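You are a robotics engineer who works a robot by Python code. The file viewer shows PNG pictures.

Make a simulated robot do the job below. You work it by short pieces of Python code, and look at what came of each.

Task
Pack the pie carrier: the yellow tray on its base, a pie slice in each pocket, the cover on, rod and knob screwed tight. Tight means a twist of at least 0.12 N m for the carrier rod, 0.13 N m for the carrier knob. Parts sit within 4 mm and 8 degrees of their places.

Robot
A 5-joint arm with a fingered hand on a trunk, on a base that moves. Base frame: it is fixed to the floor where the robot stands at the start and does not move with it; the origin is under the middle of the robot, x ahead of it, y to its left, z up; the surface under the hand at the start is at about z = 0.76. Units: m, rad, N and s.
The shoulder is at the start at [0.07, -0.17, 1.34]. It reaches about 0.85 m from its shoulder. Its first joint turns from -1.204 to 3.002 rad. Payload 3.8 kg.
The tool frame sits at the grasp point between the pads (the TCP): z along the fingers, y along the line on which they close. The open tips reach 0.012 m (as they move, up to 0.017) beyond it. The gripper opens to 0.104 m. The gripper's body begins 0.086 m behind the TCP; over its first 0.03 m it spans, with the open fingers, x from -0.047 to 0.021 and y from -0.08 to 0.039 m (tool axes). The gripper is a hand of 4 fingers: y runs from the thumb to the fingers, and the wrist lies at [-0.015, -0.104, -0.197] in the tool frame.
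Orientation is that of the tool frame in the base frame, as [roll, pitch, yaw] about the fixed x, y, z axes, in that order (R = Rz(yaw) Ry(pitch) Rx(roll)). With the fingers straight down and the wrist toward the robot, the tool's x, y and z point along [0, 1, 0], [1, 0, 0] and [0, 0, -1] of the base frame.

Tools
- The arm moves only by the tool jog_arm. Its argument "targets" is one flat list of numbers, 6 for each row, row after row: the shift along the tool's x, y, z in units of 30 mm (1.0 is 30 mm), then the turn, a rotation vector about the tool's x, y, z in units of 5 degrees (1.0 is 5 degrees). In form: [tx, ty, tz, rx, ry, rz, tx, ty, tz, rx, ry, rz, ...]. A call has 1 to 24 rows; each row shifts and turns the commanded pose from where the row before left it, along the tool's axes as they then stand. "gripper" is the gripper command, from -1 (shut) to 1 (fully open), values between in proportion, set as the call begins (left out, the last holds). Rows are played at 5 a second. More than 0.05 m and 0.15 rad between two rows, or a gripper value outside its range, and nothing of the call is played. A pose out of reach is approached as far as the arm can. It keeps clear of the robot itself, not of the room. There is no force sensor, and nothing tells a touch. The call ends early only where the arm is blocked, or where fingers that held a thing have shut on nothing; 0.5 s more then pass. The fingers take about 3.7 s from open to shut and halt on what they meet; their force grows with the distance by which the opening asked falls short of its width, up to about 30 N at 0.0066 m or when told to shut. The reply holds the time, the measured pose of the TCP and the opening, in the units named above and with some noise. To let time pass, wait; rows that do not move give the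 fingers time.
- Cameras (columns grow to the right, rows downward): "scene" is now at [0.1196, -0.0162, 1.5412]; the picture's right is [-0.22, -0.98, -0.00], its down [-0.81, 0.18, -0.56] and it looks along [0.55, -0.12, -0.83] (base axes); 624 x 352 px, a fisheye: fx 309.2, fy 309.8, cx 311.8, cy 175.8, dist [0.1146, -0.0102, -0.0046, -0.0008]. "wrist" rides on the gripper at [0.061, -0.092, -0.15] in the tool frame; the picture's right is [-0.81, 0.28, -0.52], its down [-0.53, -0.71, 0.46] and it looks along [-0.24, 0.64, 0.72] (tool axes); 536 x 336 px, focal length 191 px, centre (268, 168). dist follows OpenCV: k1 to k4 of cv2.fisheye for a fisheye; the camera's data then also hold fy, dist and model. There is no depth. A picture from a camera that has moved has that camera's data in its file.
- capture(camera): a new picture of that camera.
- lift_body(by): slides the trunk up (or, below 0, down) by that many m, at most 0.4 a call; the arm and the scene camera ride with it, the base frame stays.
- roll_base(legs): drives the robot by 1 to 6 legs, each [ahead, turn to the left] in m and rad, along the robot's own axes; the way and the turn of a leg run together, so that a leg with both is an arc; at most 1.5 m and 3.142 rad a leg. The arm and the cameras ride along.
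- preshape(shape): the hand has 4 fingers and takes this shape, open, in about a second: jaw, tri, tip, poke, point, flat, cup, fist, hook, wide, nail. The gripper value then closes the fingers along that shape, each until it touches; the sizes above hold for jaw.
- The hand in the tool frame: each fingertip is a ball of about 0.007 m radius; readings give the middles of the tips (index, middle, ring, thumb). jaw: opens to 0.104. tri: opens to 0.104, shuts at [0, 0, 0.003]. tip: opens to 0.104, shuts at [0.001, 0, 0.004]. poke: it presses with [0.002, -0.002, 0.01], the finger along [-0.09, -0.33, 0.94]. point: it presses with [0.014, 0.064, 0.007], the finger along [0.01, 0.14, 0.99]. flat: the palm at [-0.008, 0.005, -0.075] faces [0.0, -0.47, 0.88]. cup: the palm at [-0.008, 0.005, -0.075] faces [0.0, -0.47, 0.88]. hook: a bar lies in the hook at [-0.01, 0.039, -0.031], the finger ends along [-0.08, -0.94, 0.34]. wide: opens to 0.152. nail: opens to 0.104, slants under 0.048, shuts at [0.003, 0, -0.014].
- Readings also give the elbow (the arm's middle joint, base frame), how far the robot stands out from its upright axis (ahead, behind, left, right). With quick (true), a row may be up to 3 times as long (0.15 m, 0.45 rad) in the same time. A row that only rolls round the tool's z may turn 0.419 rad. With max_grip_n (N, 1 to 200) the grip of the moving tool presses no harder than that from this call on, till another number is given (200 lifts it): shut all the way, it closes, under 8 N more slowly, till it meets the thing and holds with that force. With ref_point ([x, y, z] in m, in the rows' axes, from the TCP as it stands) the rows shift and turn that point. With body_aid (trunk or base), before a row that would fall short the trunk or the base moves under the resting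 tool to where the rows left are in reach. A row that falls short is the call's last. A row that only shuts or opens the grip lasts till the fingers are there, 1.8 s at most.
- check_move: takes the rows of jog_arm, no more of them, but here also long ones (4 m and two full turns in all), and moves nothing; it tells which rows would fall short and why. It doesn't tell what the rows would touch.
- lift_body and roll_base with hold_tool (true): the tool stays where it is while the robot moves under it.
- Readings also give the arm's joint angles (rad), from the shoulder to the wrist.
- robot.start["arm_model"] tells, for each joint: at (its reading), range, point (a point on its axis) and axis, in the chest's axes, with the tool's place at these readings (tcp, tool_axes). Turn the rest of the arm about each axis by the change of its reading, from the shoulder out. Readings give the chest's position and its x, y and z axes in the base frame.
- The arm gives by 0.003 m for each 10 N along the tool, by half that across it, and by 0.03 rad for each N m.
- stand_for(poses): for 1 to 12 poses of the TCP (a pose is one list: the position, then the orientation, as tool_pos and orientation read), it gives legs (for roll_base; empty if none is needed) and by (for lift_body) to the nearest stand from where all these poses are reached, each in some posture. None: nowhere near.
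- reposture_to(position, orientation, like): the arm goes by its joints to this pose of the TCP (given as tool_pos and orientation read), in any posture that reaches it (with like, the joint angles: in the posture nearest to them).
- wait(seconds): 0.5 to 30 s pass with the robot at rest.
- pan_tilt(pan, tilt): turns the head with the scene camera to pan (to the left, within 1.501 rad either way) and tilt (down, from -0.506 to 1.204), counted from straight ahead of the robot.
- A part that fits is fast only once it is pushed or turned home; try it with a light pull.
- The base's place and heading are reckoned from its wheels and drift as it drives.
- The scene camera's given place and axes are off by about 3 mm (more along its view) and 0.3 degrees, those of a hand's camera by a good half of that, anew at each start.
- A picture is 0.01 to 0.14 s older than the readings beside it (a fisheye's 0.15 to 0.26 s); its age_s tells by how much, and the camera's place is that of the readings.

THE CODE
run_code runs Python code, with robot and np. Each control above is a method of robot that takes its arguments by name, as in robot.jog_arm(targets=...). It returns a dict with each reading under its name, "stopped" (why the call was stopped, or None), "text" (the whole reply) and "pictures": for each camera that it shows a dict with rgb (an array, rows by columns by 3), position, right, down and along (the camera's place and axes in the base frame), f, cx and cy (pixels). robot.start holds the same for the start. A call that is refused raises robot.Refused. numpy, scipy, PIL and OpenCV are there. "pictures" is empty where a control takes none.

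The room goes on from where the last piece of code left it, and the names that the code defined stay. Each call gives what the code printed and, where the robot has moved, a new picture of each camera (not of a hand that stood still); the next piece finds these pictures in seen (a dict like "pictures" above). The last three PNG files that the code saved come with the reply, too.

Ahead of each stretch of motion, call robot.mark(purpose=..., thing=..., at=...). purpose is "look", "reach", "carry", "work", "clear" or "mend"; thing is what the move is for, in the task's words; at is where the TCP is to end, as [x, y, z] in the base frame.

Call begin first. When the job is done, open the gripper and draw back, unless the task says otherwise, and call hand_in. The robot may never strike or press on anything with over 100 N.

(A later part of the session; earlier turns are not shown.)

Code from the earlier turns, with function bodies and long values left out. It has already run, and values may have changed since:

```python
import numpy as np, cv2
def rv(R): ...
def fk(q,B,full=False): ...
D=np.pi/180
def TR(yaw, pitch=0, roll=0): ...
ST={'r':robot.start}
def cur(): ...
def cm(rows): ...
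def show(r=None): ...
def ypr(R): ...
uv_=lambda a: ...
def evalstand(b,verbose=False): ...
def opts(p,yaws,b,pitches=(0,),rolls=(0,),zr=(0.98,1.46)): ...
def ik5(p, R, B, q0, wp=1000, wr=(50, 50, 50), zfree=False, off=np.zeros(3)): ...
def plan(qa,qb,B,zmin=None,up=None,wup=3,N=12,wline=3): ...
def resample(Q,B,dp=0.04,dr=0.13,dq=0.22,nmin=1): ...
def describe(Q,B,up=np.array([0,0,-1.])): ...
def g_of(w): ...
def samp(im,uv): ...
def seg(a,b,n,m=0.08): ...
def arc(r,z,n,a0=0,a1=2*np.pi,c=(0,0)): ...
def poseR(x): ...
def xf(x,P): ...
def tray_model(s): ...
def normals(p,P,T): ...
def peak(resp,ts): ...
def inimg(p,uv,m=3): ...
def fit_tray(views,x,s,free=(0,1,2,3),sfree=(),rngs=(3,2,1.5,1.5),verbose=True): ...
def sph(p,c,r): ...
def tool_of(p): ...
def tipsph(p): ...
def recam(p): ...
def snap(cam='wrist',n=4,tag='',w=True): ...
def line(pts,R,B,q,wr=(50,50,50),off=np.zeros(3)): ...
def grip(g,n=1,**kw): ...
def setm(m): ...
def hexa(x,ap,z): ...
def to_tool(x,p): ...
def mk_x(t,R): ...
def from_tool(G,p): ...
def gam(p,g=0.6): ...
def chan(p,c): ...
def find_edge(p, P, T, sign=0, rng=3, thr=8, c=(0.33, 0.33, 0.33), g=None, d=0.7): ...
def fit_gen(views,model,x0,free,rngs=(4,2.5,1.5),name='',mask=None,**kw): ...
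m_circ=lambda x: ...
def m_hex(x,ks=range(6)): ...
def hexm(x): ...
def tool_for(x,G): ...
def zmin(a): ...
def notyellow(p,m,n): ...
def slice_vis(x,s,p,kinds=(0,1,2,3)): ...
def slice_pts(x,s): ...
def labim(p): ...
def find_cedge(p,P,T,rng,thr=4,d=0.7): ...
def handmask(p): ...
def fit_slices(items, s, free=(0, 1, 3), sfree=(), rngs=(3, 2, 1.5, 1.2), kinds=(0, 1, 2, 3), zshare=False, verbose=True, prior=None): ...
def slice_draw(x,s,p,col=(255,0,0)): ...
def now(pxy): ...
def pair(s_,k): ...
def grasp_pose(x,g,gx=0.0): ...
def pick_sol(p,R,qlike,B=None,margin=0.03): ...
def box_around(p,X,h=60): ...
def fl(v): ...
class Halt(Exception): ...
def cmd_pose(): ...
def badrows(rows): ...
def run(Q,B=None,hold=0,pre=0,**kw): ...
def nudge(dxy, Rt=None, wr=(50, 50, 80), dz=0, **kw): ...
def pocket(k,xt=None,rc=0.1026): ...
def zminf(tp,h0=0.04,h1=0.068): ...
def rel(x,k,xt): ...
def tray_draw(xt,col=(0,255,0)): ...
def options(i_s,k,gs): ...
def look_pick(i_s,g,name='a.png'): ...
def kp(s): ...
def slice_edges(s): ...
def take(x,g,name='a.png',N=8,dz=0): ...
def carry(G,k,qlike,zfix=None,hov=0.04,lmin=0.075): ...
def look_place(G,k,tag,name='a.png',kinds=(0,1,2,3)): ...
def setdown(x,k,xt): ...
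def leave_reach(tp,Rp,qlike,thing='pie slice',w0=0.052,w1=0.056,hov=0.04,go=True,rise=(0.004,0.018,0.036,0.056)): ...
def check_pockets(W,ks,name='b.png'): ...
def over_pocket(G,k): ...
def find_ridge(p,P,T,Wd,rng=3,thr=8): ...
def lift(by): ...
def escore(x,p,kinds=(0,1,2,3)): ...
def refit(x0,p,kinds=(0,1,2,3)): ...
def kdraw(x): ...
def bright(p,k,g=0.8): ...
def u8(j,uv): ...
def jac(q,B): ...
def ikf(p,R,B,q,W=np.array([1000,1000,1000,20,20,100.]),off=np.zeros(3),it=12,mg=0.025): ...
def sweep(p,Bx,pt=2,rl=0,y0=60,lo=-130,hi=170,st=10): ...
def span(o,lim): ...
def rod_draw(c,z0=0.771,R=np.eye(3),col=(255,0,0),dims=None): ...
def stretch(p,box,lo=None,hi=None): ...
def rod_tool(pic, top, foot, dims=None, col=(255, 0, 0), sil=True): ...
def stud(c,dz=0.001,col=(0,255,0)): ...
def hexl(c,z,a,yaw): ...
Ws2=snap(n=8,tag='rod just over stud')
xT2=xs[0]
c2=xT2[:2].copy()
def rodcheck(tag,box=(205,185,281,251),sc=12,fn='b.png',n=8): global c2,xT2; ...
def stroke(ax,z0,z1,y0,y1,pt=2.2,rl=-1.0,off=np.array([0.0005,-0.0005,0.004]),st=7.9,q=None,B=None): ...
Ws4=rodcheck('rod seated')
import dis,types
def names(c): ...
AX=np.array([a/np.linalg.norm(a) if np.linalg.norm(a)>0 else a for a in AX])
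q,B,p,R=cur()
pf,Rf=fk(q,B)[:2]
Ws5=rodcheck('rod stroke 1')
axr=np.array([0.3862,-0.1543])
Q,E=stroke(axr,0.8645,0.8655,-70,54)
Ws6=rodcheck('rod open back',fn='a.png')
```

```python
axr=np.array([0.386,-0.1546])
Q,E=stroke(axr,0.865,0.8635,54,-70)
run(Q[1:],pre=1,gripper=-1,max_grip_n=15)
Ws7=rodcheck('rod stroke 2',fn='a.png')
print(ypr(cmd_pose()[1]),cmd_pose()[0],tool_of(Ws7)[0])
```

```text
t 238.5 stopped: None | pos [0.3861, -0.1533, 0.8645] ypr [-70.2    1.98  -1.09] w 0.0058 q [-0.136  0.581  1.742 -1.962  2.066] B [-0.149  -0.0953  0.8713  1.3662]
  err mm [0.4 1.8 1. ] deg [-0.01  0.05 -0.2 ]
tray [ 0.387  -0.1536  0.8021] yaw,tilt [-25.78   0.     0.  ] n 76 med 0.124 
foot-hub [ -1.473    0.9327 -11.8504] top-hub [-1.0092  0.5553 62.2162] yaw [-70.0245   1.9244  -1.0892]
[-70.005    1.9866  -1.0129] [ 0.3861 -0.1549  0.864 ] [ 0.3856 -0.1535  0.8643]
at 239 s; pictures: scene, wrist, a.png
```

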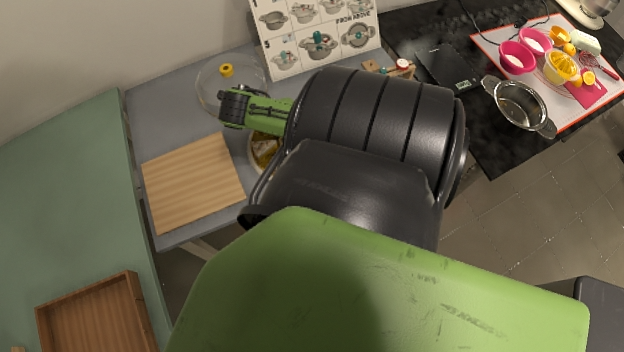

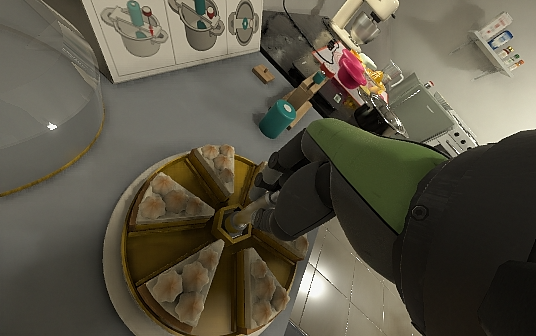

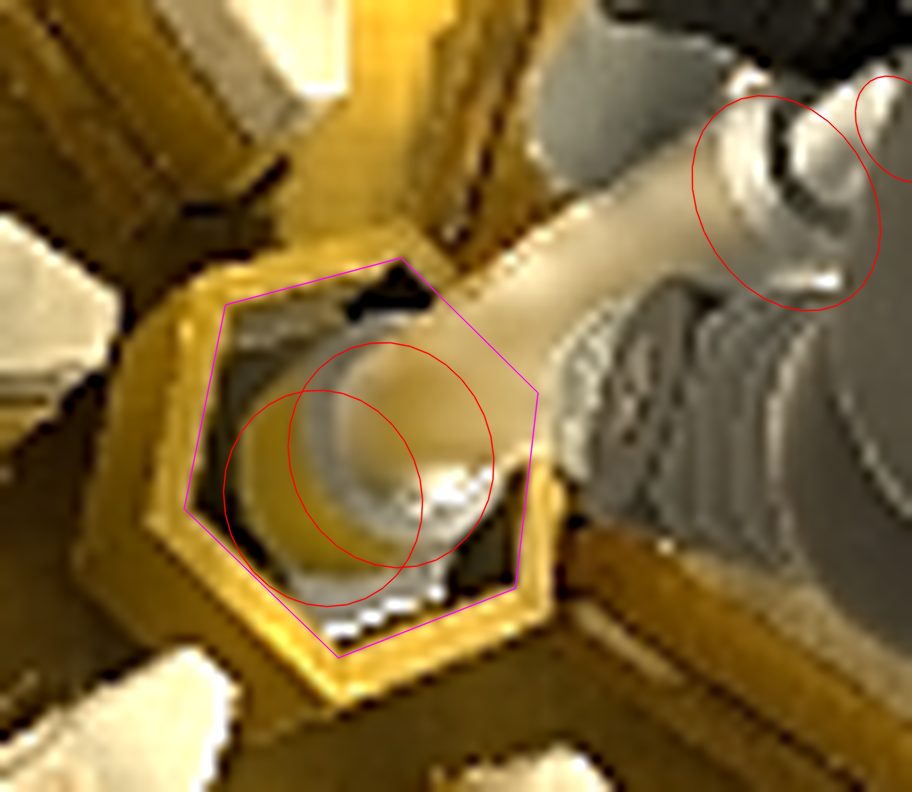

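```python
Q,E=stroke(axr,0.8635,0.8655,-70,54)
run(Q[1:],pre=1,gripper=g_of(0.027))
Ws8=rodcheck('rod open back 2',fn='a.png')
def lag(W):
    p,R=tool_of(W); pc,Rc=cmd_pose()
    return rv(R@Rc.T)/D,(p-pc)*1000
print('lag open',lag(Ws8),lag(Ws8)[0][2])
y00=xT2[3]/D
def tighten(ax,z0,z1,ys,first,F,chk,y00,**kw):
    for i in range(len(ys)-1):
        za=z0+(z1-z0)*(ys[i]-ys[0])/(ys[-1]-ys[0]); zb=z0+(z1-z0)*(ys[i+1]-ys[0])/(ys[-1]-ys[0])
        Q,E=stroke(ax,za,zb,ys[i],ys[i+1],**kw)
        if i==0 and first: run(Q[1:],pre=1,gripper=-1,max_grip_n=F)
        else: run(Q[1:],max_grip_n=F)
        W=chk('turn %d'%ys[i+1]); l=lag(W); dy=xT2[3]/D-y00
        print('>>> yaw',ys[i+1],'lag',l,'tray turned',round(dy,2),'tips',ST['r']['fingertips'])
        if abs(dy)>2 or l[0][2]>0.3: break
    return W
Ws9=tighten(axr,0.865,0.863,[54,23,-8,-39,-70],True,15,rodcheck,y00)
```

```text
t 242.8 stopped: None | pos [0.3868, -0.1541, 0.8652] ypr [54.37  2.27 -1.03] w 0.0271 q [-0.895  1.251  1.763 -0.157  1.182] B [-0.1489 -0.0956  0.8713  1.3649]
  err mm [ 0.3  0.5 -0.3] deg [-0.17  0.17  0.37]
tray [ 0.3859 -0.1547  0.8025] yaw,tilt [-25.81   0.     0.  ] n 94 med 0.124 
foot-hub [  0.2667   0.4965 -11.3694] top-hub [ 0.0747  0.6289 62.6991] yaw [54.0835  2.3254 -1.0322]
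lag open (array([-0.1286,  0.1405,  0.063 ]), array([-0.0376,  0.0569,  0.3151])) 0.06300239437670226
t 244.9 stopped: None | pos [0.3862, -0.1545, 0.8635] ypr [23.12  1.64 -0.75] w 0.0067 q [-0.794  1.089  1.92  -0.686  1.435] B [-0.1493 -0.0955  0.8713  1.3649]
  err mm [-0.3  0.3 -1. ] deg [0.22 0.27 0.13]
tray [ 0.3861 -0.1545  0.8015] yaw,tilt [-25.76   0.     0.  ] n 84 med 0.139 
foot-hub [ -1.4779   0.1796 -12.1877] top-hub [-0.6121  0.4016 61.8758] yaw [23.2378  1.6381 -0.7451]
>>> yaw 23 lag (array([0.2193, 0.2649, 0.2457]), array([-0.6204,  0.2536, -1.2515])) tray turned 0.05 tips [[0.0086, 0.0096, 0.004], [-0.0089, 0.0094, 0.0045], [-0.0248, -0.0067, -0.0633], [-0.0014, -0.0124, 0.0027]]
t 246.7 stopped: None | pos [0.3858, -0.1541, 0.863] ypr [-7.93  1.81 -0.86] w 0.0085 q [-0.579  0.846  1.977 -1.206  1.557] B [-0.1492 -0.0951  0.8713  1.3649]
  err mm [-0.5  1.  -1. ] deg [0.13 0.02 0.08]
tray [ 0.3862 -0.1529  0.8039] yaw,tilt [-25.82   0.     0.  ] n 81 med 0.146 
foot-hub [ -1.3966   0.2744 -13.3791] top-hub [-0.7609  0.0471 60.6868] yaw [-7.9289  1.81   -0.7452]
>>> yaw -8 lag (array([0.2328, 0.0107, 0.0847]), array([-0.581 ,  1.9011,  0.3573])) tray turned -0.01 tips [[0.0086, 0.0096, 0.004], [-0.0089, 0.0094, 0.0045], [-0.025, -0.0037, -0.0665], [-0.0016, -0.0118, 0.0015]]
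t 248.4 stopped: None | pos [0.3862, -0.1531, 0.8644] ypr [-39.11   0.38  -0.97] w 0.0084 q [-0.349  0.682  1.909 -1.637  1.766] B [-0.1497 -0.0943  0.8713  1.3648]
  err mm [0.1 2.1 0.9] deg [ 0.11  0.17 -0.11]
tray [ 0.3869 -0.1528  0.8038] yaw,tilt [-25.72   0.     0.  ] n 51 med 0.109 
foot-hub [ -2.7487   1.8133 -13.2938] top-hub [-0.6999  0.3512 60.7324] yaw [-39.1149   0.3777  -0.974 ]
>>> yaw -39 lag (array([ 0.1203,  0.1785, -0.1209]), array([0.8544, 1.7911, 0.6842])) tray turned 0.09 tips [[0.008, 0.0097, 0.0042], [-0.0092, 0.0105, 0.0036], [-0.025, -0.0037, -0.0665], [-0.002, -0.0108, 0.0038]]
t 250.0 stopped: None | pos [0.3862, -0.1529, 0.8643] ypr [-69.73   2.04  -1.15] w 0.0078 q [-0.136  0.583  1.745 -1.963  2.058] B [-0.1495 -0.0941  0.8712  1.3648]
  err mm [0.5 2.2 1.3] deg [0.   0.14 0.26]
tray [ 0.3874 -0.1537  0.8021] yaw,tilt [-25.85   0.     0.  ] n 75 med 0.167 
foot-hub [ -1.3252   1.4588 -11.8388] top-hub [-0.8413  1.2483 62.2283] yaw [-69.7338   2.0389  -1.1466]
>>> yaw -70 lag (array([0.01  , 0.1257, 0.2658]), array([0.2089, 2.7563, 1.3555])) tray turned -0.04 tips [[0.0095, 0.0086, 0.0042], [-0.0092, 0.0105, 0.0036], [-0.025, -0.0037, -0.0665], [-0.0006, -0.0122, 0.0033]]
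at 250 s; pictures: scene, wrist, a.png, b.png
```

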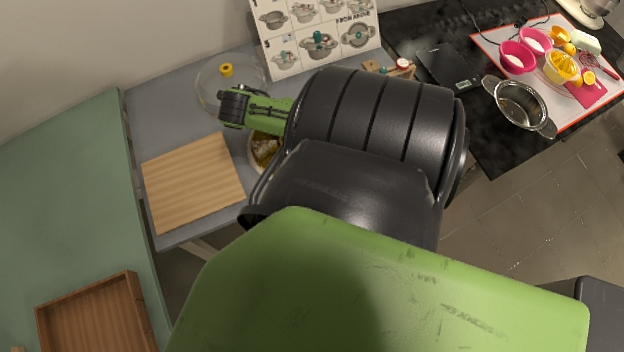

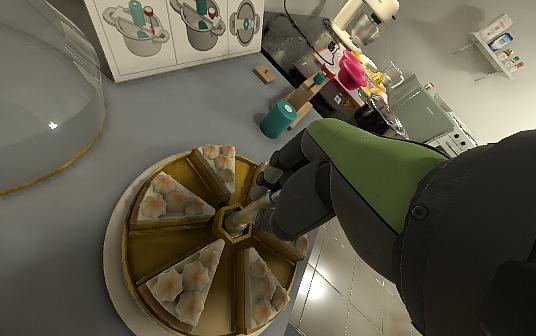

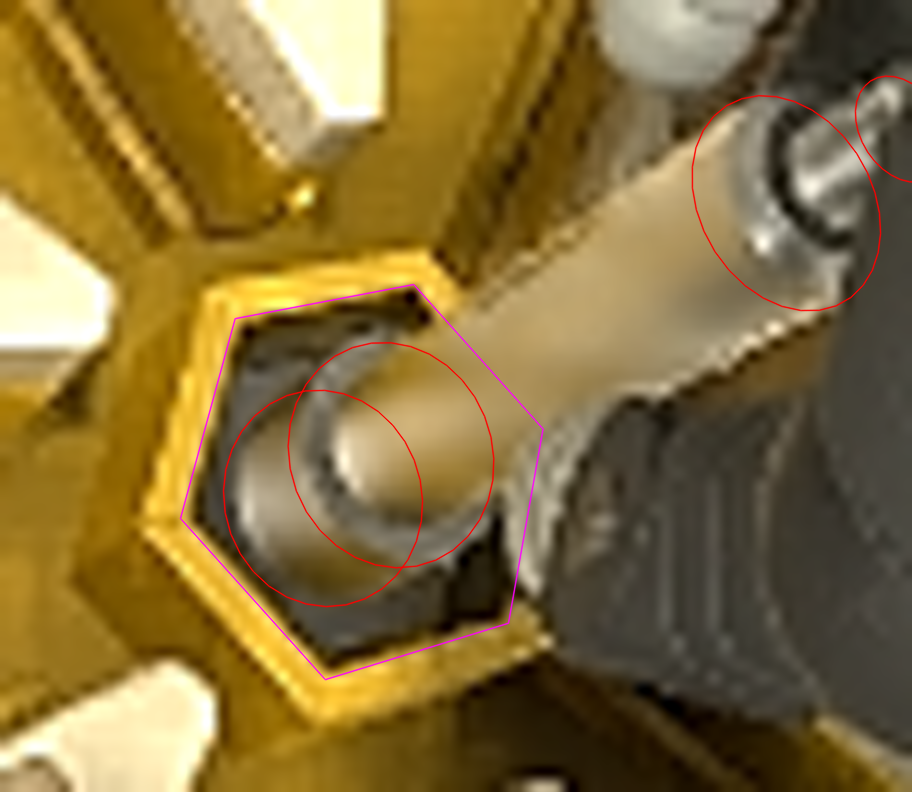

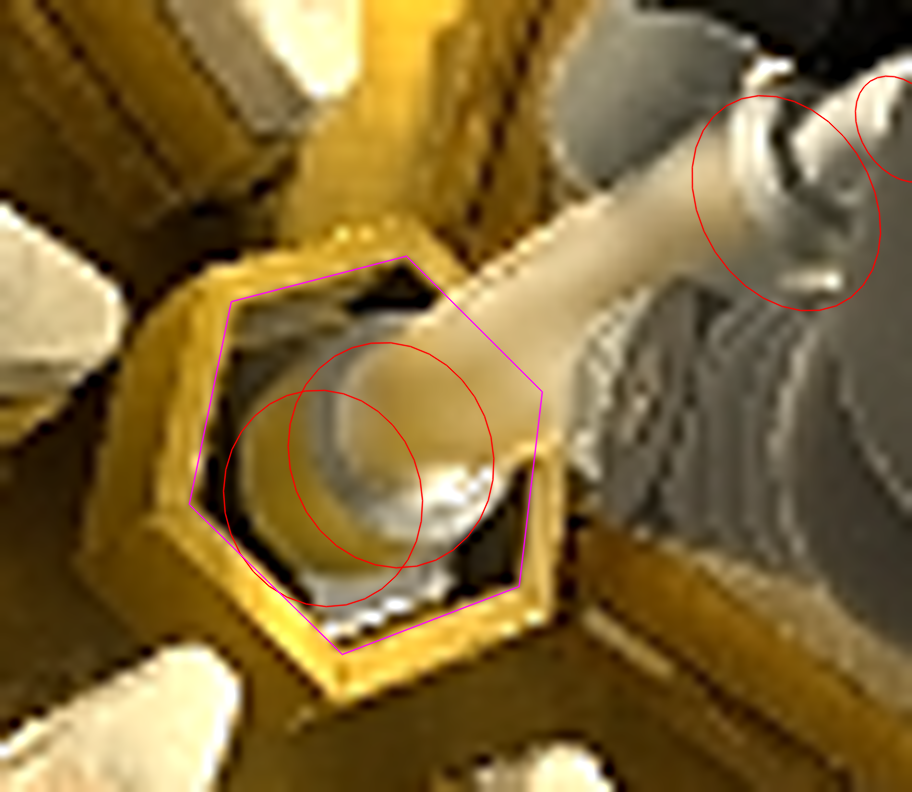

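```python
import cv2
from scipy.optimize import least_squares
print(Ws7.keys())
def gray(W): return np.clip(np.asarray(W['rgb'],float).mean(2),0,255)
def relpose(A,Bp,cc,verbose=True):
    a=gray(A); b=gray(Bp); b=b*a.mean()/b.mean()
    a8=np.clip(a*1.3,0,255).astype(np.uint8); b8=np.clip(b*1.3,0,255).astype(np.uint8)
    m=np.full(a.shape,255,np.uint8)
    cv2.fillPoly(m,[np.array([(215,205),(245,175),(300,105),(360,110),(536,115),(536,336),(380,336),(330,235),(290,255),(215,245)],np.int32)],0)
    pts=cv2.goodFeaturesToTrack(a8,400,0.02,5,mask=m)
    p2,st,er=cv2.calcOpticalFlowPyrLK(a8,b8,pts,None,winSize=(11,11),maxLevel=2)
    pts=pts[st[:,0]==1,0]; p2=p2[st[:,0]==1,0]
    C=np.array(A['position']); Rm=np.c_[A['right'],A['down'],A['along']]
    X=[];keep=[]
    for i,(u,v) in enumerate(pts):
        d=Rm@np.array([(u-A['cx'])/A['f'],(v-A['cy'])/A['f'],1]); d/=np.linalg.norm(d)
        if d[2]<-0.05:
            P=C+d*(0.812-C[2])/d[2]
            if np.linalg.norm(P[:2]-cc)<0.1: X.append(P);keep.append(i);continue
            P=C+d*(0.765-C[2])/d[2]
            if 0.24<P[0]<0.72 and -0.6<P[1]<0.35: X.append(P);keep.append(i);continue
            if P[0]>0.72 and -0.6<P[1]<0.35 : X.append(C+d*(0.75-C[0])/d[0]);keep.append(i);continue
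            if P[1]<-0.6: X.append(C+d*min(2,np.linalg.norm(P-C)*0.9));keep.append(i);continue
        else: X.append(C+d*2.0);keep.append(i)
    X=np.array(X); p2=p2[keep]
    def pr(x,X):
        Rn=cv2.Rodrigues(x[3:])[0]@Rm; Y=(X-C-x[:3])@Rn
        return np.c_[A['cx']+A['f']*Y[:,0]/Y[:,2],A['cy']+A['f']*Y[:,1]/Y[:,2]]
    s=least_squares(lambda x:(pr(x,X)-p2).ravel(),np.zeros(6),loss='cauchy',f_scale=0.1,x_scale=1e-3)
    pA,RA=tool_of(A); dR=cv2.Rodrigues(s.x[3:])[0]; dt=C+s.x[:3]+dR@(pA-C)-pA
    if verbose: print('n',len(X),'med',round(np.median(np.abs(s.fun)),3),'tcp shift mm',np.round(dt*1000,2),'rot deg',np.round(s.x[3:]/D,3))
    return lambda X:pr(s.x,np.atleast_2d(X)),(lambda X:pr(np.zeros(6),np.atleast_2d(X))),a8,b8
for A_,B_ in((Ws5,Ws7),(Ws7,Ws9),(Ws6,Ws8)):
    f1,f0,a8,b8=relpose(A_,B_,c2)
    for zz_,w in((0.878,15),(0.809,15)):
        P=np.r_[c2,zz_]; u0=f0(P)[0]-[3,0]; 
        p2,st,er=cv2.calcOpticalFlowPyrLK(a8,b8,np.float32([[u0]]),None,winSize=(w,w),maxLevel=0)
        obs=p2[0,0]-u0; pred=f1(P)[0]-f0(P)[0]; dz=f0(P+[0,0,0.001])[0]-f0(P)[0]
        print('  z',zz_,'obs',obs,'pred',pred,'dz mm',round((obs-pred)@dz/(dz@dz),2))
```

```text
dict_keys(['position', 'right', 'down', 'along', 'f', 'cx', 'cy', 'age_s', 'rgb', 'r', 'cam', 'tag', 'raw'])
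n 374 med 0.122 tcp shift mm [ 0.09  0.62 -2.78] rot deg [ 0.026  0.215 -0.272]
  z 0.878 obs [ 1.9964 -1.603 ] pred [ 2.1694 -1.3692] dz mm -0.03
  z 0.809 obs [ 0.0642 -1.8591] pred [ 1.3289 -1.108 ] dz mm -1.5
n 381 med 0.086 tcp shift mm [ 0.32  0.53 -0.27] rot deg [-0.137  0.181  0.297]
  z 0.878 obs [ 0.4739 -0.129 ] pred [ 0.769  -0.1747] dz mm -0.37
  z 0.809 obs [-0.0749 -0.0416] pred [ 0.4185 -0.2047] dz mm -1.12
n 247 med 0.16 tcp shift mm [-0.85 -1.03 -0.26] rot deg [-0.294  0.344  0.144]
  z 0.878 obs [ 0.2812 -1.1797] pred [ 0.5478 -1.1814] dz mm -0.31
  z 0.809 obs [ 0.7648 -1.2537] pred [ 0.7863 -1.3441] dz mm -0.15
at 250 s; pictures: none, as the robot has not moved
```

```python
for W in (Ws2,Ws4,Ws5,Ws7,Ws9): print(W['tag'],W['r'].get('fingertips'))
grip(g_of(0.027),1)
Ws10=snap(n=8,tag='open at -70 after 3')
relpose(Ws9,Ws10,c2)
Q,E=stroke(axr,0.863,0.8655,-70,54)
run(Q[1:])
Ws11=rodcheck('rod open back 3',fn='a.png')
def sunk(A_,B_,zs=((0.878,15),(0.809,15)),du=(3,0)):
    f1,f0,a8,b8=relpose(A_,B_,c2)
    for zz_,w in zs:
        P=np.r_[c2,zz_]; u0=f0(P)[0]-du
        p2,st,er=cv2.calcOpticalFlowPyrLK(a8,b8,np.float32([[u0]]),None,winSize=(w,w),maxLevel=0)
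        obs=p2[0,0]-u0; pred=f1(P)[0]-f0(P)[0]; dz=f0(P+[0,0,0.001])[0]-f0(P)[0]
        print('  z',zz_,'obs',obs,'pred',pred,'dz mm',round((obs-pred)@dz/(dz@dz),2))
sunk(Ws8,Ws11); sunk(Ws6,Ws11)
```

```text
rod just over stud [[0.0089, 0.0087, 0.0039], [-0.008, 0.0076, 0.0042], [-0.025, -0.0045, -0.0658], [-0.0003, -0.0142, 0.0027]]
rod seated [[0.0093, 0.0087, 0.0044], [-0.008, 0.0082, 0.0021], [-0.025, -0.0045, -0.0658], [-0.0012, -0.0132, 0.0028]]
rod stroke 1 [[0.0076, 0.0088, 0.004], [-0.0096, 0.0075, 0.0025], [-0.025, -0.0045, -0.0658], [0.0013, -0.0132, 0.0031]]
rod stroke 2 [[0.0111, 0.0074, 0.0045], [-0.0086, 0.0087, 0.0042], [-0.0263, -0.005, -0.0661], [-0.0004, -0.0112, 0.0033]]
turn -70 [[0.0095, 0.0086, 0.0042], [-0.0092, 0.0105, 0.0036], [-0.025, -0.0037, -0.0665], [-0.0006, -0.0122, 0.0033]]
t 252.0 stopped: None | pos [0.3851, -0.1572, 0.8643] ypr [-69.67   2.04  -1.2 ] w 0.0279 q [-0.14   0.586  1.745 -1.962  2.058] B [-0.1496 -0.094   0.8712  1.3647]
  tips [[0.0093, 0.0198, 0.0043], [-0.0086, 0.0195, 0.0043], [-0.0247, -0.0071, -0.055], [0.0005, -0.0212, 0.0032]]
n 377 med 0.104 tcp shift mm [-0.25 -2.24 -0.12] rot deg [-0.094 -0.053  0.139]
t 256.2 stopped: None | pos [0.3881, -0.1556, 0.8663] ypr [54.01  1.75 -0.92] w 0.0279 q [-0.904  1.265  1.766 -0.162  1.201] B [-0.1498 -0.0941  0.8713  1.3647]
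  err mm [ 1.5 -1.1  0.8] deg [-0.1   0.08  0.01]
tray [ 0.3871 -0.1558  0.8028] yaw,tilt [-25.93   0.     0.  ] n 95 med 0.138 
foot-hub [ -0.0837  -0.1011 -10.6546] top-hub [ 0.3575  0.3951 63.4114] yaw [53.8378  1.8099 -0.8025]
n 290 med 0.128 tcp shift mm [-0.11 -0.32  1.19] rot deg [-0.305  0.306 -0.22 ]
  z 0.878 obs [-0.7927  0.2348] pred [-0.785   0.1765] dz mm -0.05
  z 0.809 obs [-0.3768 -0.0308] pred [-0.2454 -0.3167] dz mm -0.58
n 247 med 0.178 tcp shift mm [-0.91 -1.4   0.83] rot deg [-0.578  0.691 -0.085]
  z 0.878 obs [-0.455  -0.9196] pred [-0.2462 -1.1097] dz mm -0.37
  z 0.809 obs [ 0.3467 -1.5295] pred [ 0.5613 -1.7209] dz mm -0.62
at 257 s; pictures: scene, wrist, a.png
```

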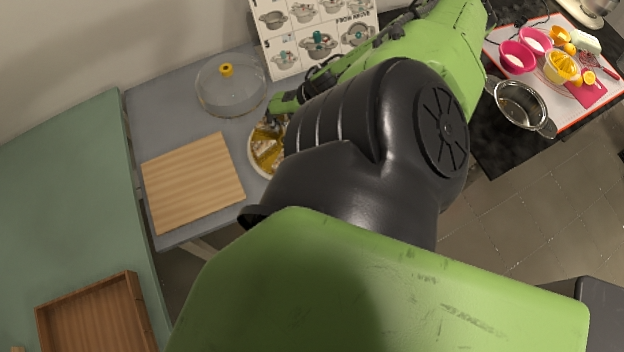

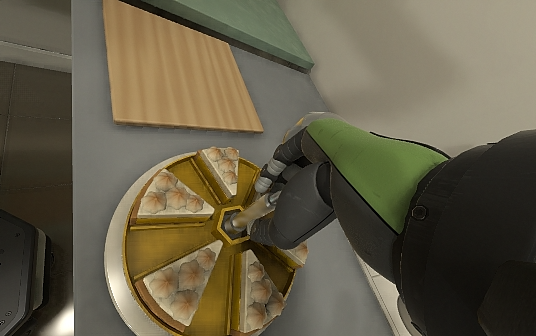

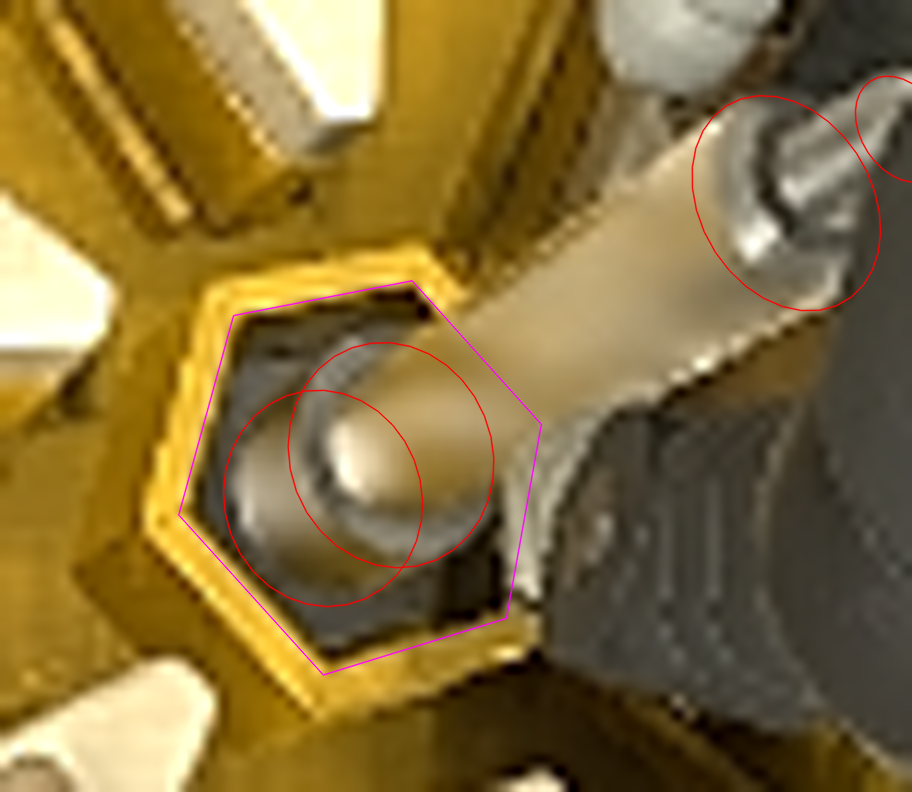

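```python
def tighten(ax0,ax1,z0,z1,ys,first,F,chk,y00,lagmax=0.5,**kw):
    for i in range(len(ys)-1):
        sa=(ys[i]-ys[0])/(ys[-1]-ys[0]); sb=(ys[i+1]-ys[0])/(ys[-1]-ys[0])
        Q,E=stroke(ax0+(ax1-ax0)*(sa+sb)/2,z0+(z1-z0)*sa,z0+(z1-z0)*sb,ys[i],ys[i+1],**kw)
        if i==0 and first: run(Q[1:],pre=1,gripper=-1,max_grip_n=F)
        else: run(Q[1:],max_grip_n=F)
        W=chk('turn %d'%ys[i+1]); l=lag(W); dy=xT2[3]/D-y00
        print('>>> yaw',ys[i+1],'lag',l,'tray turned',round(dy,2),'hand-tray lag',round(l[0][2]-dy,2),'tips',ST['r']['fingertips'])
        if abs(dy)>2 or l[0][2]>lagmax: break
    return W
Ws12=tighten(np.array([0.386,-0.1545]),np.array([0.3862,-0.1532]),0.865,0.8635,[54,13,-29,-70],True,25,rodcheck,y00)
```

```text
t 258.6 stopped: None | pos [0.3855, -0.1555, 0.8632] ypr [13.05  2.1  -0.92] w 0.0076 q [-0.728  1.002  1.951 -0.862  1.464] B [-0.1501 -0.0943  0.8712  1.3647]
  err mm [-1.  -0.9 -1.3] deg [0.08 0.05 0.05]
tray [ 0.386  -0.1553  0.8011] yaw,tilt [-25.72   0.     0.  ] n 78 med 0.114 
foot-hub [ -1.1388  -0.0029 -12.    ] top-hub [-0.9258  0.3626 62.0677] yaw [13.2295  2.0962 -1.0893]
>>> yaw 13 lag (array([-0.1029,  0.0209,  0.2232]), array([-0.9658, -1.3346, -0.667 ])) tray turned 0.09 hand-tray lag 0.13 tips [[0.0082, 0.0086, 0.0025], [-0.0086, 0.0113, 0.0025], [-0.0245, -0.006, -0.0641], [-0.001, -0.0127, 0.0019]]
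t 260.8 stopped: None | pos [0.3857, -0.1552, 0.8635] ypr [-28.91   0.95  -0.69] w 0.0069 q [-0.429  0.733  1.948 -1.504  1.695] B [-0.1494 -0.0945  0.8716  1.3648]
  err mm [-0.6 -0.7 -0.5] deg [ 0.17 -0.16  0.09]
tray [ 0.3864 -0.1551  0.801 ] yaw,tilt [-25.91   0.     0.  ] n 63 med 0.191 
foot-hub [ -2.4034   1.2914 -11.5204] top-hub [-0.8253  0.1778 62.5233] yaw [-28.9127   0.836   -0.6876]
>>> yaw -29 lag (array([ 0.2295, -0.0785,  0.0906]), array([-0.3571, -0.5073, -0.9801])) tray turned -0.1 hand-tray lag 0.19 tips [[0.0103, 0.009, 0.0025], [-0.0076, 0.0101, 0.0037], [-0.0245, -0.0037, -0.0658], [0.0, -0.0125, 0.0023]]
t 262.9 stopped: None | pos [0.3855, -0.1535, 0.8642] ypr [-70.19   1.92  -1.15] w 0.0064 q [-0.134  0.583  1.742 -1.965  2.063] B [-0.1499 -0.095   0.8713  1.3649]
  err mm [-0.4  0.4  0.7] deg [-0.01  0.11 -0.2 ]
tray [ 0.3867 -0.1543  0.8017] yaw,tilt [-25.93   0.     0.  ] n 75 med 0.176 
foot-hub [ -1.2715   1.739  -11.6153] top-hub [-0.8503  1.2684 62.4509] yaw [-69.7983   1.8671  -1.0319]
>>> yaw -70 lag (array([0.0678, 0.0245, 0.1979]), array([0.0884, 0.3475, 0.801 ])) tray turned -0.11 hand-tray lag 0.31 tips [[0.0103, 0.009, 0.0025], [-0.0076, 0.0101, 0.0037], [-0.0245, -0.0037, -0.0658], [0.0016, -0.011, 0.0022]]
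at 263 s; pictures: scene, wrist, b.png
```

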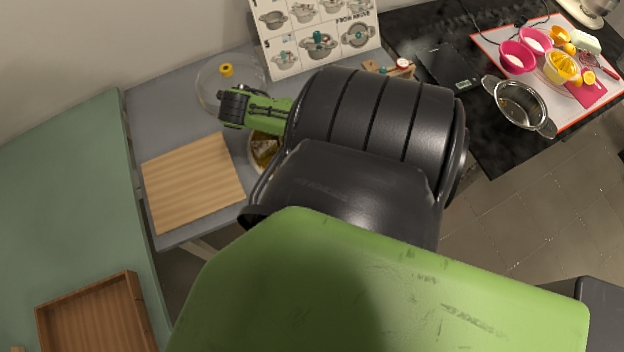

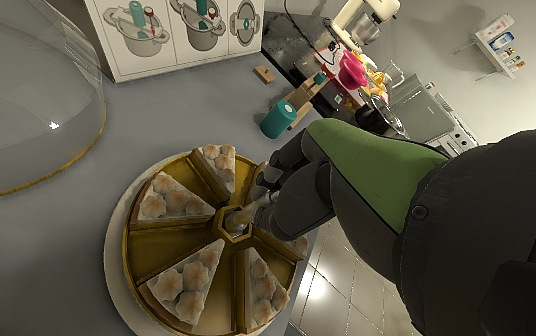

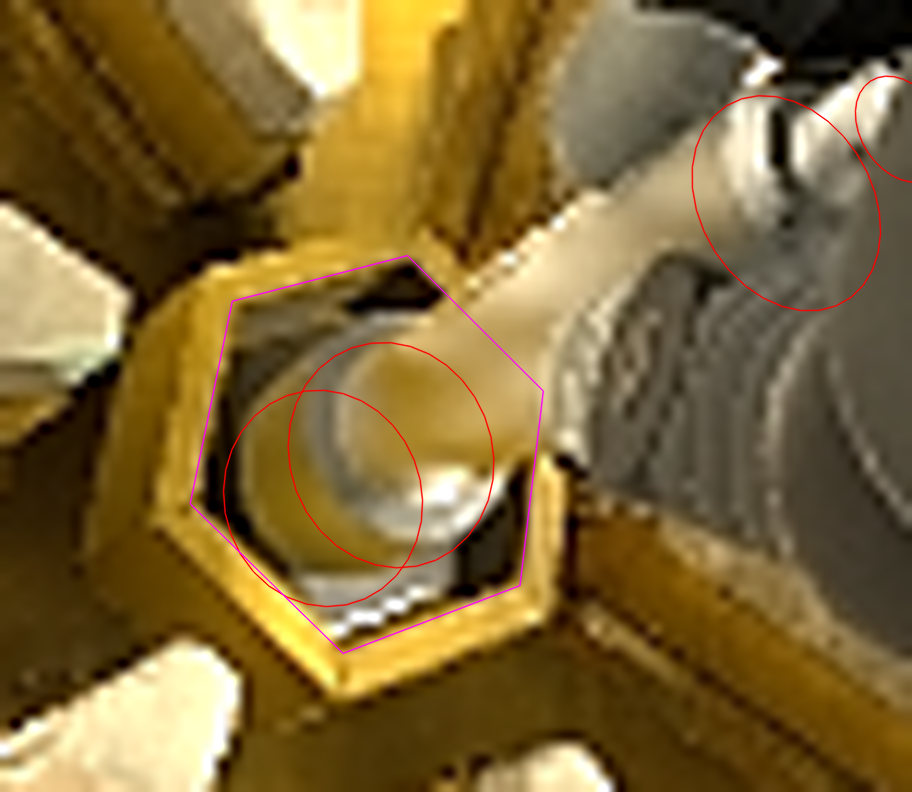

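```python
sunk(Ws9,Ws12); sunk(Ws10,Ws12); sunk(Ws7,Ws12); sunk(Ws5,Ws12)
from PIL import Image
def aligned(ref,W,P,h=18,sc=12):
    if W is ref:
        f1,f0,a8,b8=relpose(ref,ref,c2,False)
    else: f1,f0,a8,b8=relpose(ref,W,c2,False)
    u=f1(P)[0]
    Mx=np.array([[1/sc,0,u[0]-h],[0,1/sc,u[1]-h]],np.float32)
    im=np.asarray(W['rgb'],np.float32); im=im*90/im[150:300,150:300].mean()
    o=cv2.warpAffine(im,Mx,(2*h*sc,2*h*sc),flags=cv2.INTER_CUBIC|cv2.WARP_INVERSE_MAP)
    o=np.clip(o,0,255).astype(np.uint8)
    o[::sc*4,::3]=(255,0,0); o[::3,::sc*4]=(255,0,0)
    return o
Pf=np.r_[c2,0.803]; Pt=np.r_[c2,0.878]
rows=[np.hstack([aligned(Ws9,W,P,sc=10) for W in (Ws5,Ws7,Ws9,Ws12)]) for P in (Pf,Pt)]
Image.fromarray(np.vstack(rows)).save('a.png')
rows=[np.hstack([aligned(Ws8,W,P,sc=10) for W in (Ws4,Ws6,Ws8,Ws11)]) for P in (Pf,Pt)]
Image.fromarray(np.vstack(rows)).save('b.png')
```

```text
n 380 med 0.068 tcp shift mm [-0.12  0.23  0.39] rot deg [ 0.146 -0.097  0.026]
  z 0.878 obs [-0.3491 -0.1534] pred [-0.2406 -0.0963] dz mm -0.08
  z 0.809 obs [-0.1959 -0.0161] pred [ 0.0365 -0.1391] dz mm -0.58
n 381 med 0.106 tcp shift mm [0.08 2.47 0.59] rot deg [ 0.247 -0.051 -0.11 ]
  z 0.878 obs [ 0.4734 -0.8956] pred [ 1.0613 -1.2953] dz mm -0.96
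  z 0.809 obs [ 0.2611 -1.559 ] pred [ 1.3557 -1.3481] dz mm -1.82
n 381 med 0.079 tcp shift mm [0.19 0.71 0.1 ] rot deg [0.01  0.074 0.317]
  z 0.878 obs [ 0.1629 -0.2401] pred [ 0.4967 -0.2445] dz mm -0.39
  z 0.809 obs [-0.0701 -0.0833] pred [ 0.4321 -0.3111] dz mm -1.22
n 375 med 0.137 tcp shift mm [ 0.3   1.33 -2.66] rot deg [0.038 0.296 0.045]
  z 0.878 obs [ 2.0667 -1.7669] pred [ 2.6614 -1.6001] dz mm -0.57
  z 0.809 obs [-0.3304 -3.0718] pred [ 1.7554 -1.4177] dz mm -1.98
at 263 s; pictures: a.png, b.png
```

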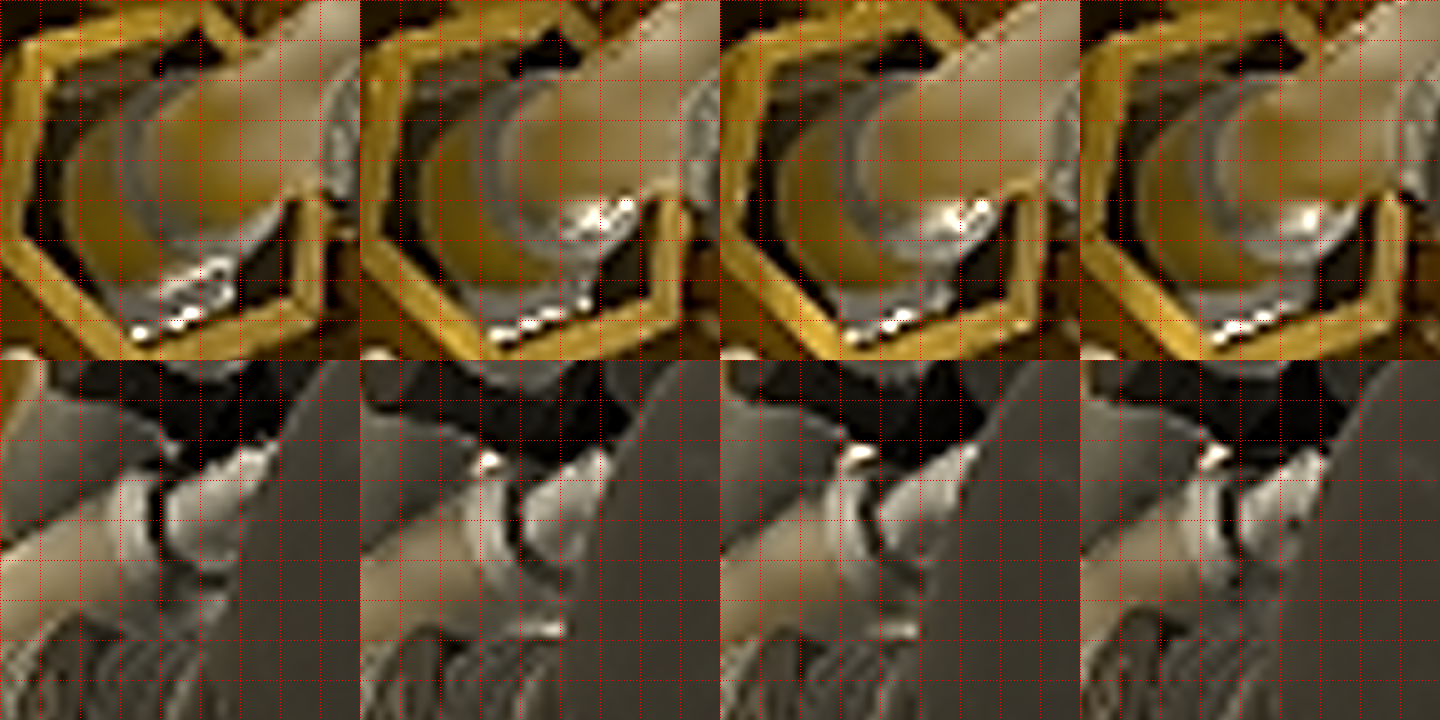

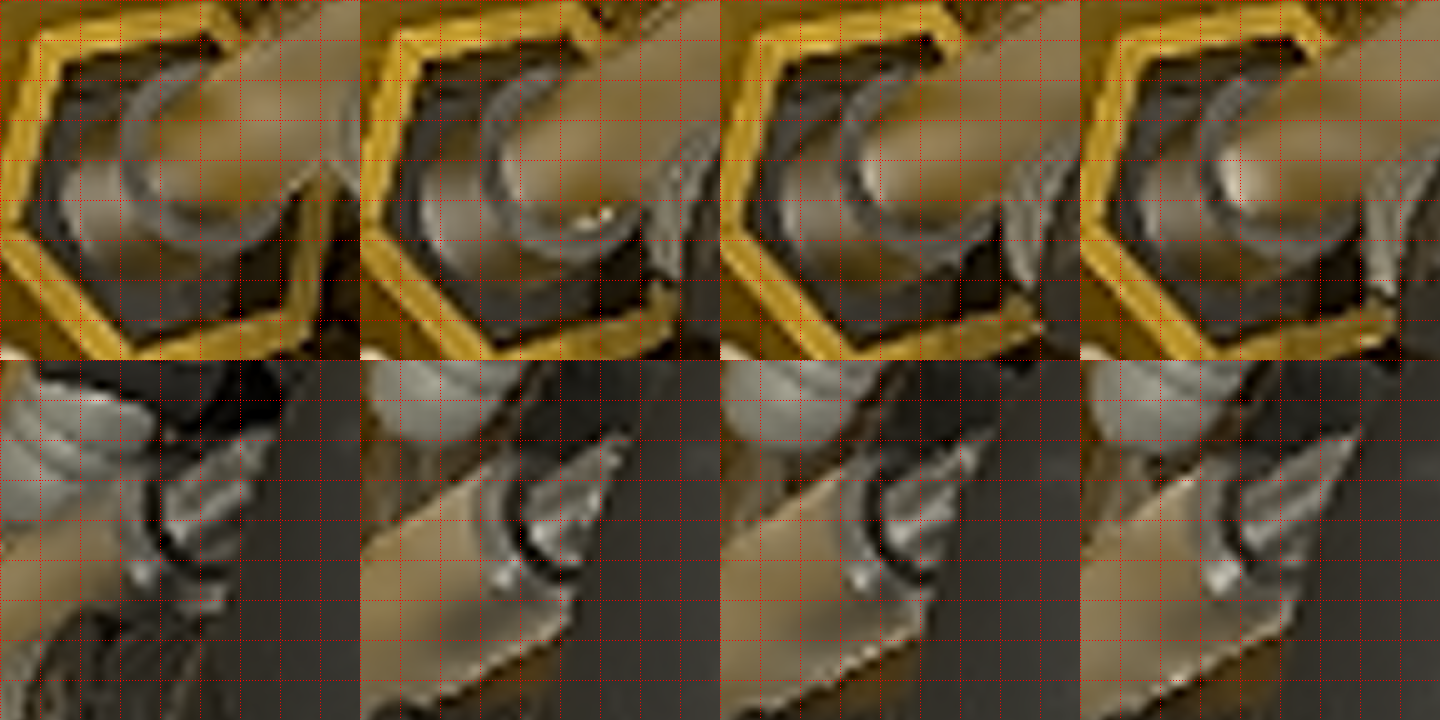

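```python
grip(g_of(0.027),1)
Ws13=snap(n=8,tag='open at -70 after 4')
relpose(Ws12,Ws13,c2)
sunk(Ws10,Ws13)
rows=[np.hstack([aligned(Ws10,W,P,sc=12) for W in (Ws10,Ws13)]) for P in (Pf,Pt)]
Image.fromarray(np.vstack(rows)).save('a.png')
```

```text
t 264.8 stopped: None | pos [0.3856, -0.1538, 0.864] ypr [-69.8    1.87  -1.03] w 0.0285 q [-0.136  0.583  1.745 -1.962  2.059] B [-0.1495 -0.0953  0.8712  1.3655]
  tips [[0.0088, 0.021, 0.004], [-0.0087, 0.0203, 0.0044], [-0.0246, -0.0072, -0.0564], [-0.0007, -0.0222, 0.0026]]
n 380 med 0.051 tcp shift mm [ 0.14 -0.14 -0.18] rot deg [ 0.054 -0.039 -0.009]
n 380 med 0.098 tcp shift mm [0.23 2.29 0.34] rot deg [ 0.293 -0.096 -0.122]
  z 0.878 obs [ 1.0336 -1.116 ] pred [ 1.2044 -1.1579] dz mm -0.23
  z 0.809 obs [-0.1776 -1.4386] pred [ 1.4816 -1.2078] dz mm -2.87
at 265 s; pictures: scene, wrist, a.png
```

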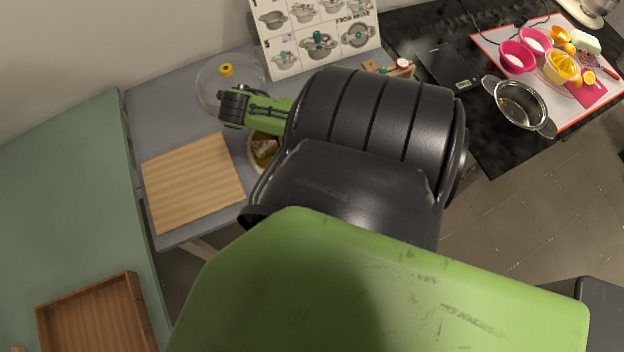

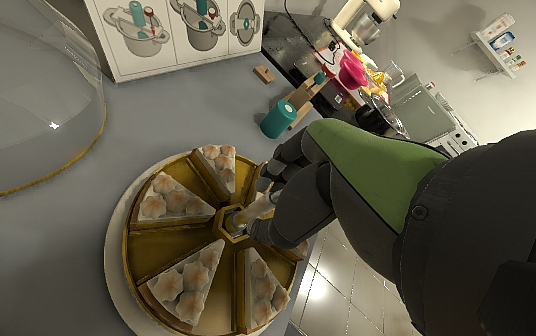

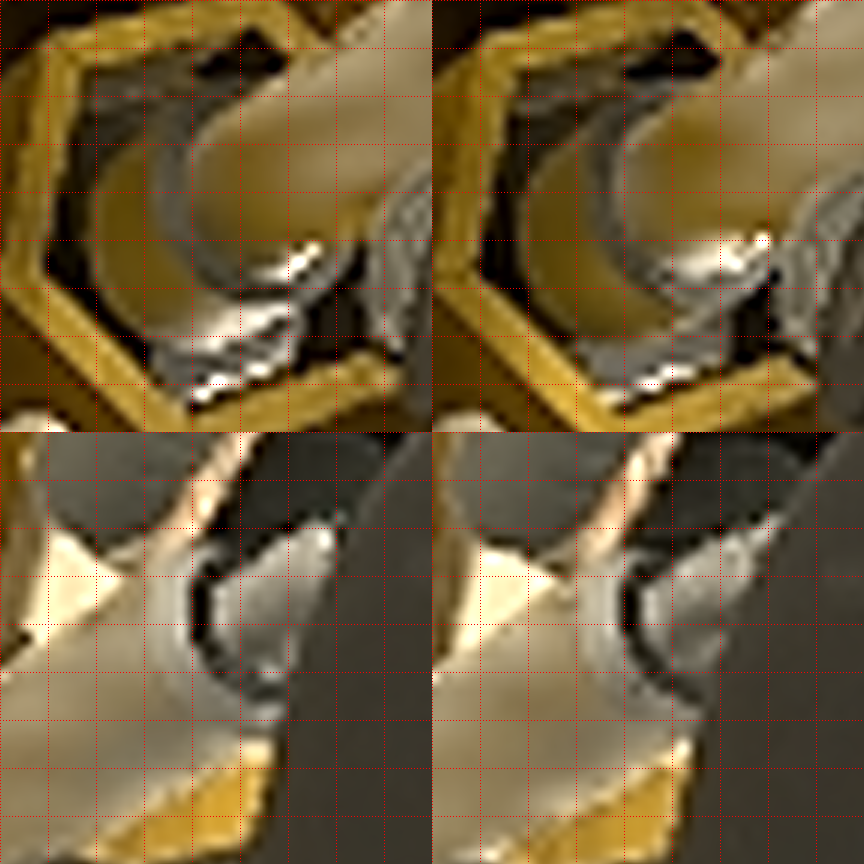

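```python
ax0=np.array([0.386,-0.1548]); ax1=np.array([0.3862,-0.1533])
def stroke(ax,z0,z1,y0,y1,pt=2.2,rl=-1.0,off=np.array([0.0005,-0.0005,0.004]),st=7.9,q=None,B=None,axe=None):
    q_,B_,p,R=cur()
    q=q_ if q is None else q; B=B_ if B is None else B
    ax=np.array(ax); axe=ax if axe is None else np.array(axe)
    n=max(1,int(np.ceil(abs(y1-y0)/st))); Q=[];E=[]
    for i in range(n+1):
        s=i/n
        q,ep,er=ikf(np.r_[ax+(axe-ax)*s,z0+(z1-z0)*s-off[2]],TR(y0+(y1-y0)*s,pt,rl),B,q,off=off)
        Q.append(q);E.append((round(float(1000*np.linalg.norm(ep)),1),round(float(np.linalg.norm(er)/D),1)))
    return np.array(Q),E
Q,E=stroke(ax1,0.8635,0.865,-70,54,axe=ax0)
run(Q[1:])
Ws14=rodcheck('rod open back 4',fn='a.png'); sunk(Ws11,Ws14); sunk(Ws8,Ws14)
Ws15=tighten(ax0,ax1,0.865,0.8635,[54,13,-29,-70],True,25,rodcheck,y00)
```

```text
t 268.9 stopped: None | pos [0.3867, -0.1552, 0.8637] ypr [54.38  2.33 -1.32] w 0.0286 q [-0.894  1.244  1.765 -0.161  1.171] B [-0.1492 -0.0953  0.8713  1.3655]
  err mm [ 0.2 -0.4 -1.3] deg [-0.26 -0.12  0.37]
tray [ 0.3861 -0.1557  0.802 ] yaw,tilt [-25.79   0.     0.  ] n 88 med 0.126 
foot-hub [  0.3512   0.7138 -12.2012] top-hub [-0.0047  0.8722 61.8667] yaw [54.2612  2.3826 -1.1469]
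n 263 med 0.181 tcp shift mm [-0.28  0.52 -1.75] rot deg [ 0.226 -0.578  0.273]
  z 0.878 obs [1.27   0.0428] pred [ 1.5979 -0.2258] dz mm -0.58
  z 0.809 obs [ 0.462  -0.1106] pred [0.5702 0.2599] dz mm 0.24
n 290 med 0.127 tcp shift mm [-0.31  0.21 -0.62] rot deg [-0.048 -0.192  0.089]
  z 0.878 obs [0.3279 0.0973] pred [ 0.7668 -0.0345] dz mm -0.6
  z 0.809 obs [ 0.0214 -0.1451] pred [ 0.3611 -0.0196] dz mm -0.5
t 271.3 stopped: None | pos [0.3848, -0.1552, 0.8649] ypr [12.88  1.98 -0.92] w 0.0065 q [-0.726  0.997  1.95  -0.86   1.463] B [-0.1492 -0.0949  0.8715  1.3666]
  err mm [-1.7 -0.3  0.4] deg [ 0.04  0.19 -0.12]
tray [ 0.3871 -0.1542  0.8031] yaw,tilt [-25.9   0.    0. ] n 80 med 0.135 
foot-hub [ -0.756   -0.5026 -11.5555] top-hub [-0.5971 -0.2268 62.5127] yaw [12.9993  2.1536 -1.0321]
>>> yaw 13 lag (array([-0.0012,  0.0052, -0.0148]), array([0.9289, 0.1851, 1.1374])) tray turned -0.09 hand-tray lag 0.07 tips [[0.0092, 0.0084, 0.0038], [-0.0082, 0.009, 0.0038], [-0.0255, -0.0057, -0.0643], [0.0007, -0.0112, 0.003]]
t 273.4 stopped: None | pos [0.3836, -0.1571, 0.8644] ypr [-29.14   0.61  -1.15] w 0.0037 q [-0.426  0.724  1.941 -1.51   1.684] B [-0.1496 -0.0965  0.8711  1.3672]
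  err mm [-2.7 -2.4  0.4] deg [-0.22  0.13 -0.14]
tray [ 0.3871 -0.1549  0.8021] yaw,tilt [-25.75   0.     0.  ] n 71 med 0.145 
foot-hub [ -5.5234  -0.3649 -11.6269] top-hub [-3.3068 -1.2421 62.4037] yaw [-28.9706   0.4922  -1.0887]
>>> yaw -29 lag (array([-0.126 ,  0.2058,  0.0337]), array([-2.155 , -1.9661,  0.2682])) tray turned 0.06 hand-tray lag -0.03 tips [[0.0112, 0.0115, 0.0039], [-0.0093, 0.0027, 0.0025], [-0.0251, -0.0042, -0.0658], [0.0009, -0.0099, 0.0023]]
t 275.6 stopped: None | pos [0.3847, -0.1554, 0.8623] ypr [-70.25   1.81  -1.2 ] w 0.0041 q [-0.136  0.579  1.738 -1.958  2.063] B [-0.1499 -0.0961  0.8709  1.3677]
  err mm [-1.2 -1.3 -1.2] deg [-0.21  0.03 -0.26]
tray [ 0.3864 -0.1544  0.8037] yaw,tilt [-25.86   0.     0.  ] n 67 med 0.176 
foot-hub [ -4.3793  -2.3299 -13.8545] top-hub [-3.6128 -2.6782 60.2096] yaw [-70.19     1.8669  -1.3185]
>>> yaw -70 lag (array([-0.2821,  0.1214, -0.2211]), array([-3.8125, -3.2267,  0.8697])) tray turned -0.04 hand-tray lag -0.18 tips [[0.0121, 0.0081, 0.0035], [-0.0075, 0.0042, 0.0038], [-0.0251, -0.0042, -0.0658], [-0.0082, -0.0041, 0.0001]]
at 276 s; pictures: scene, wrist, a.png, b.png
```

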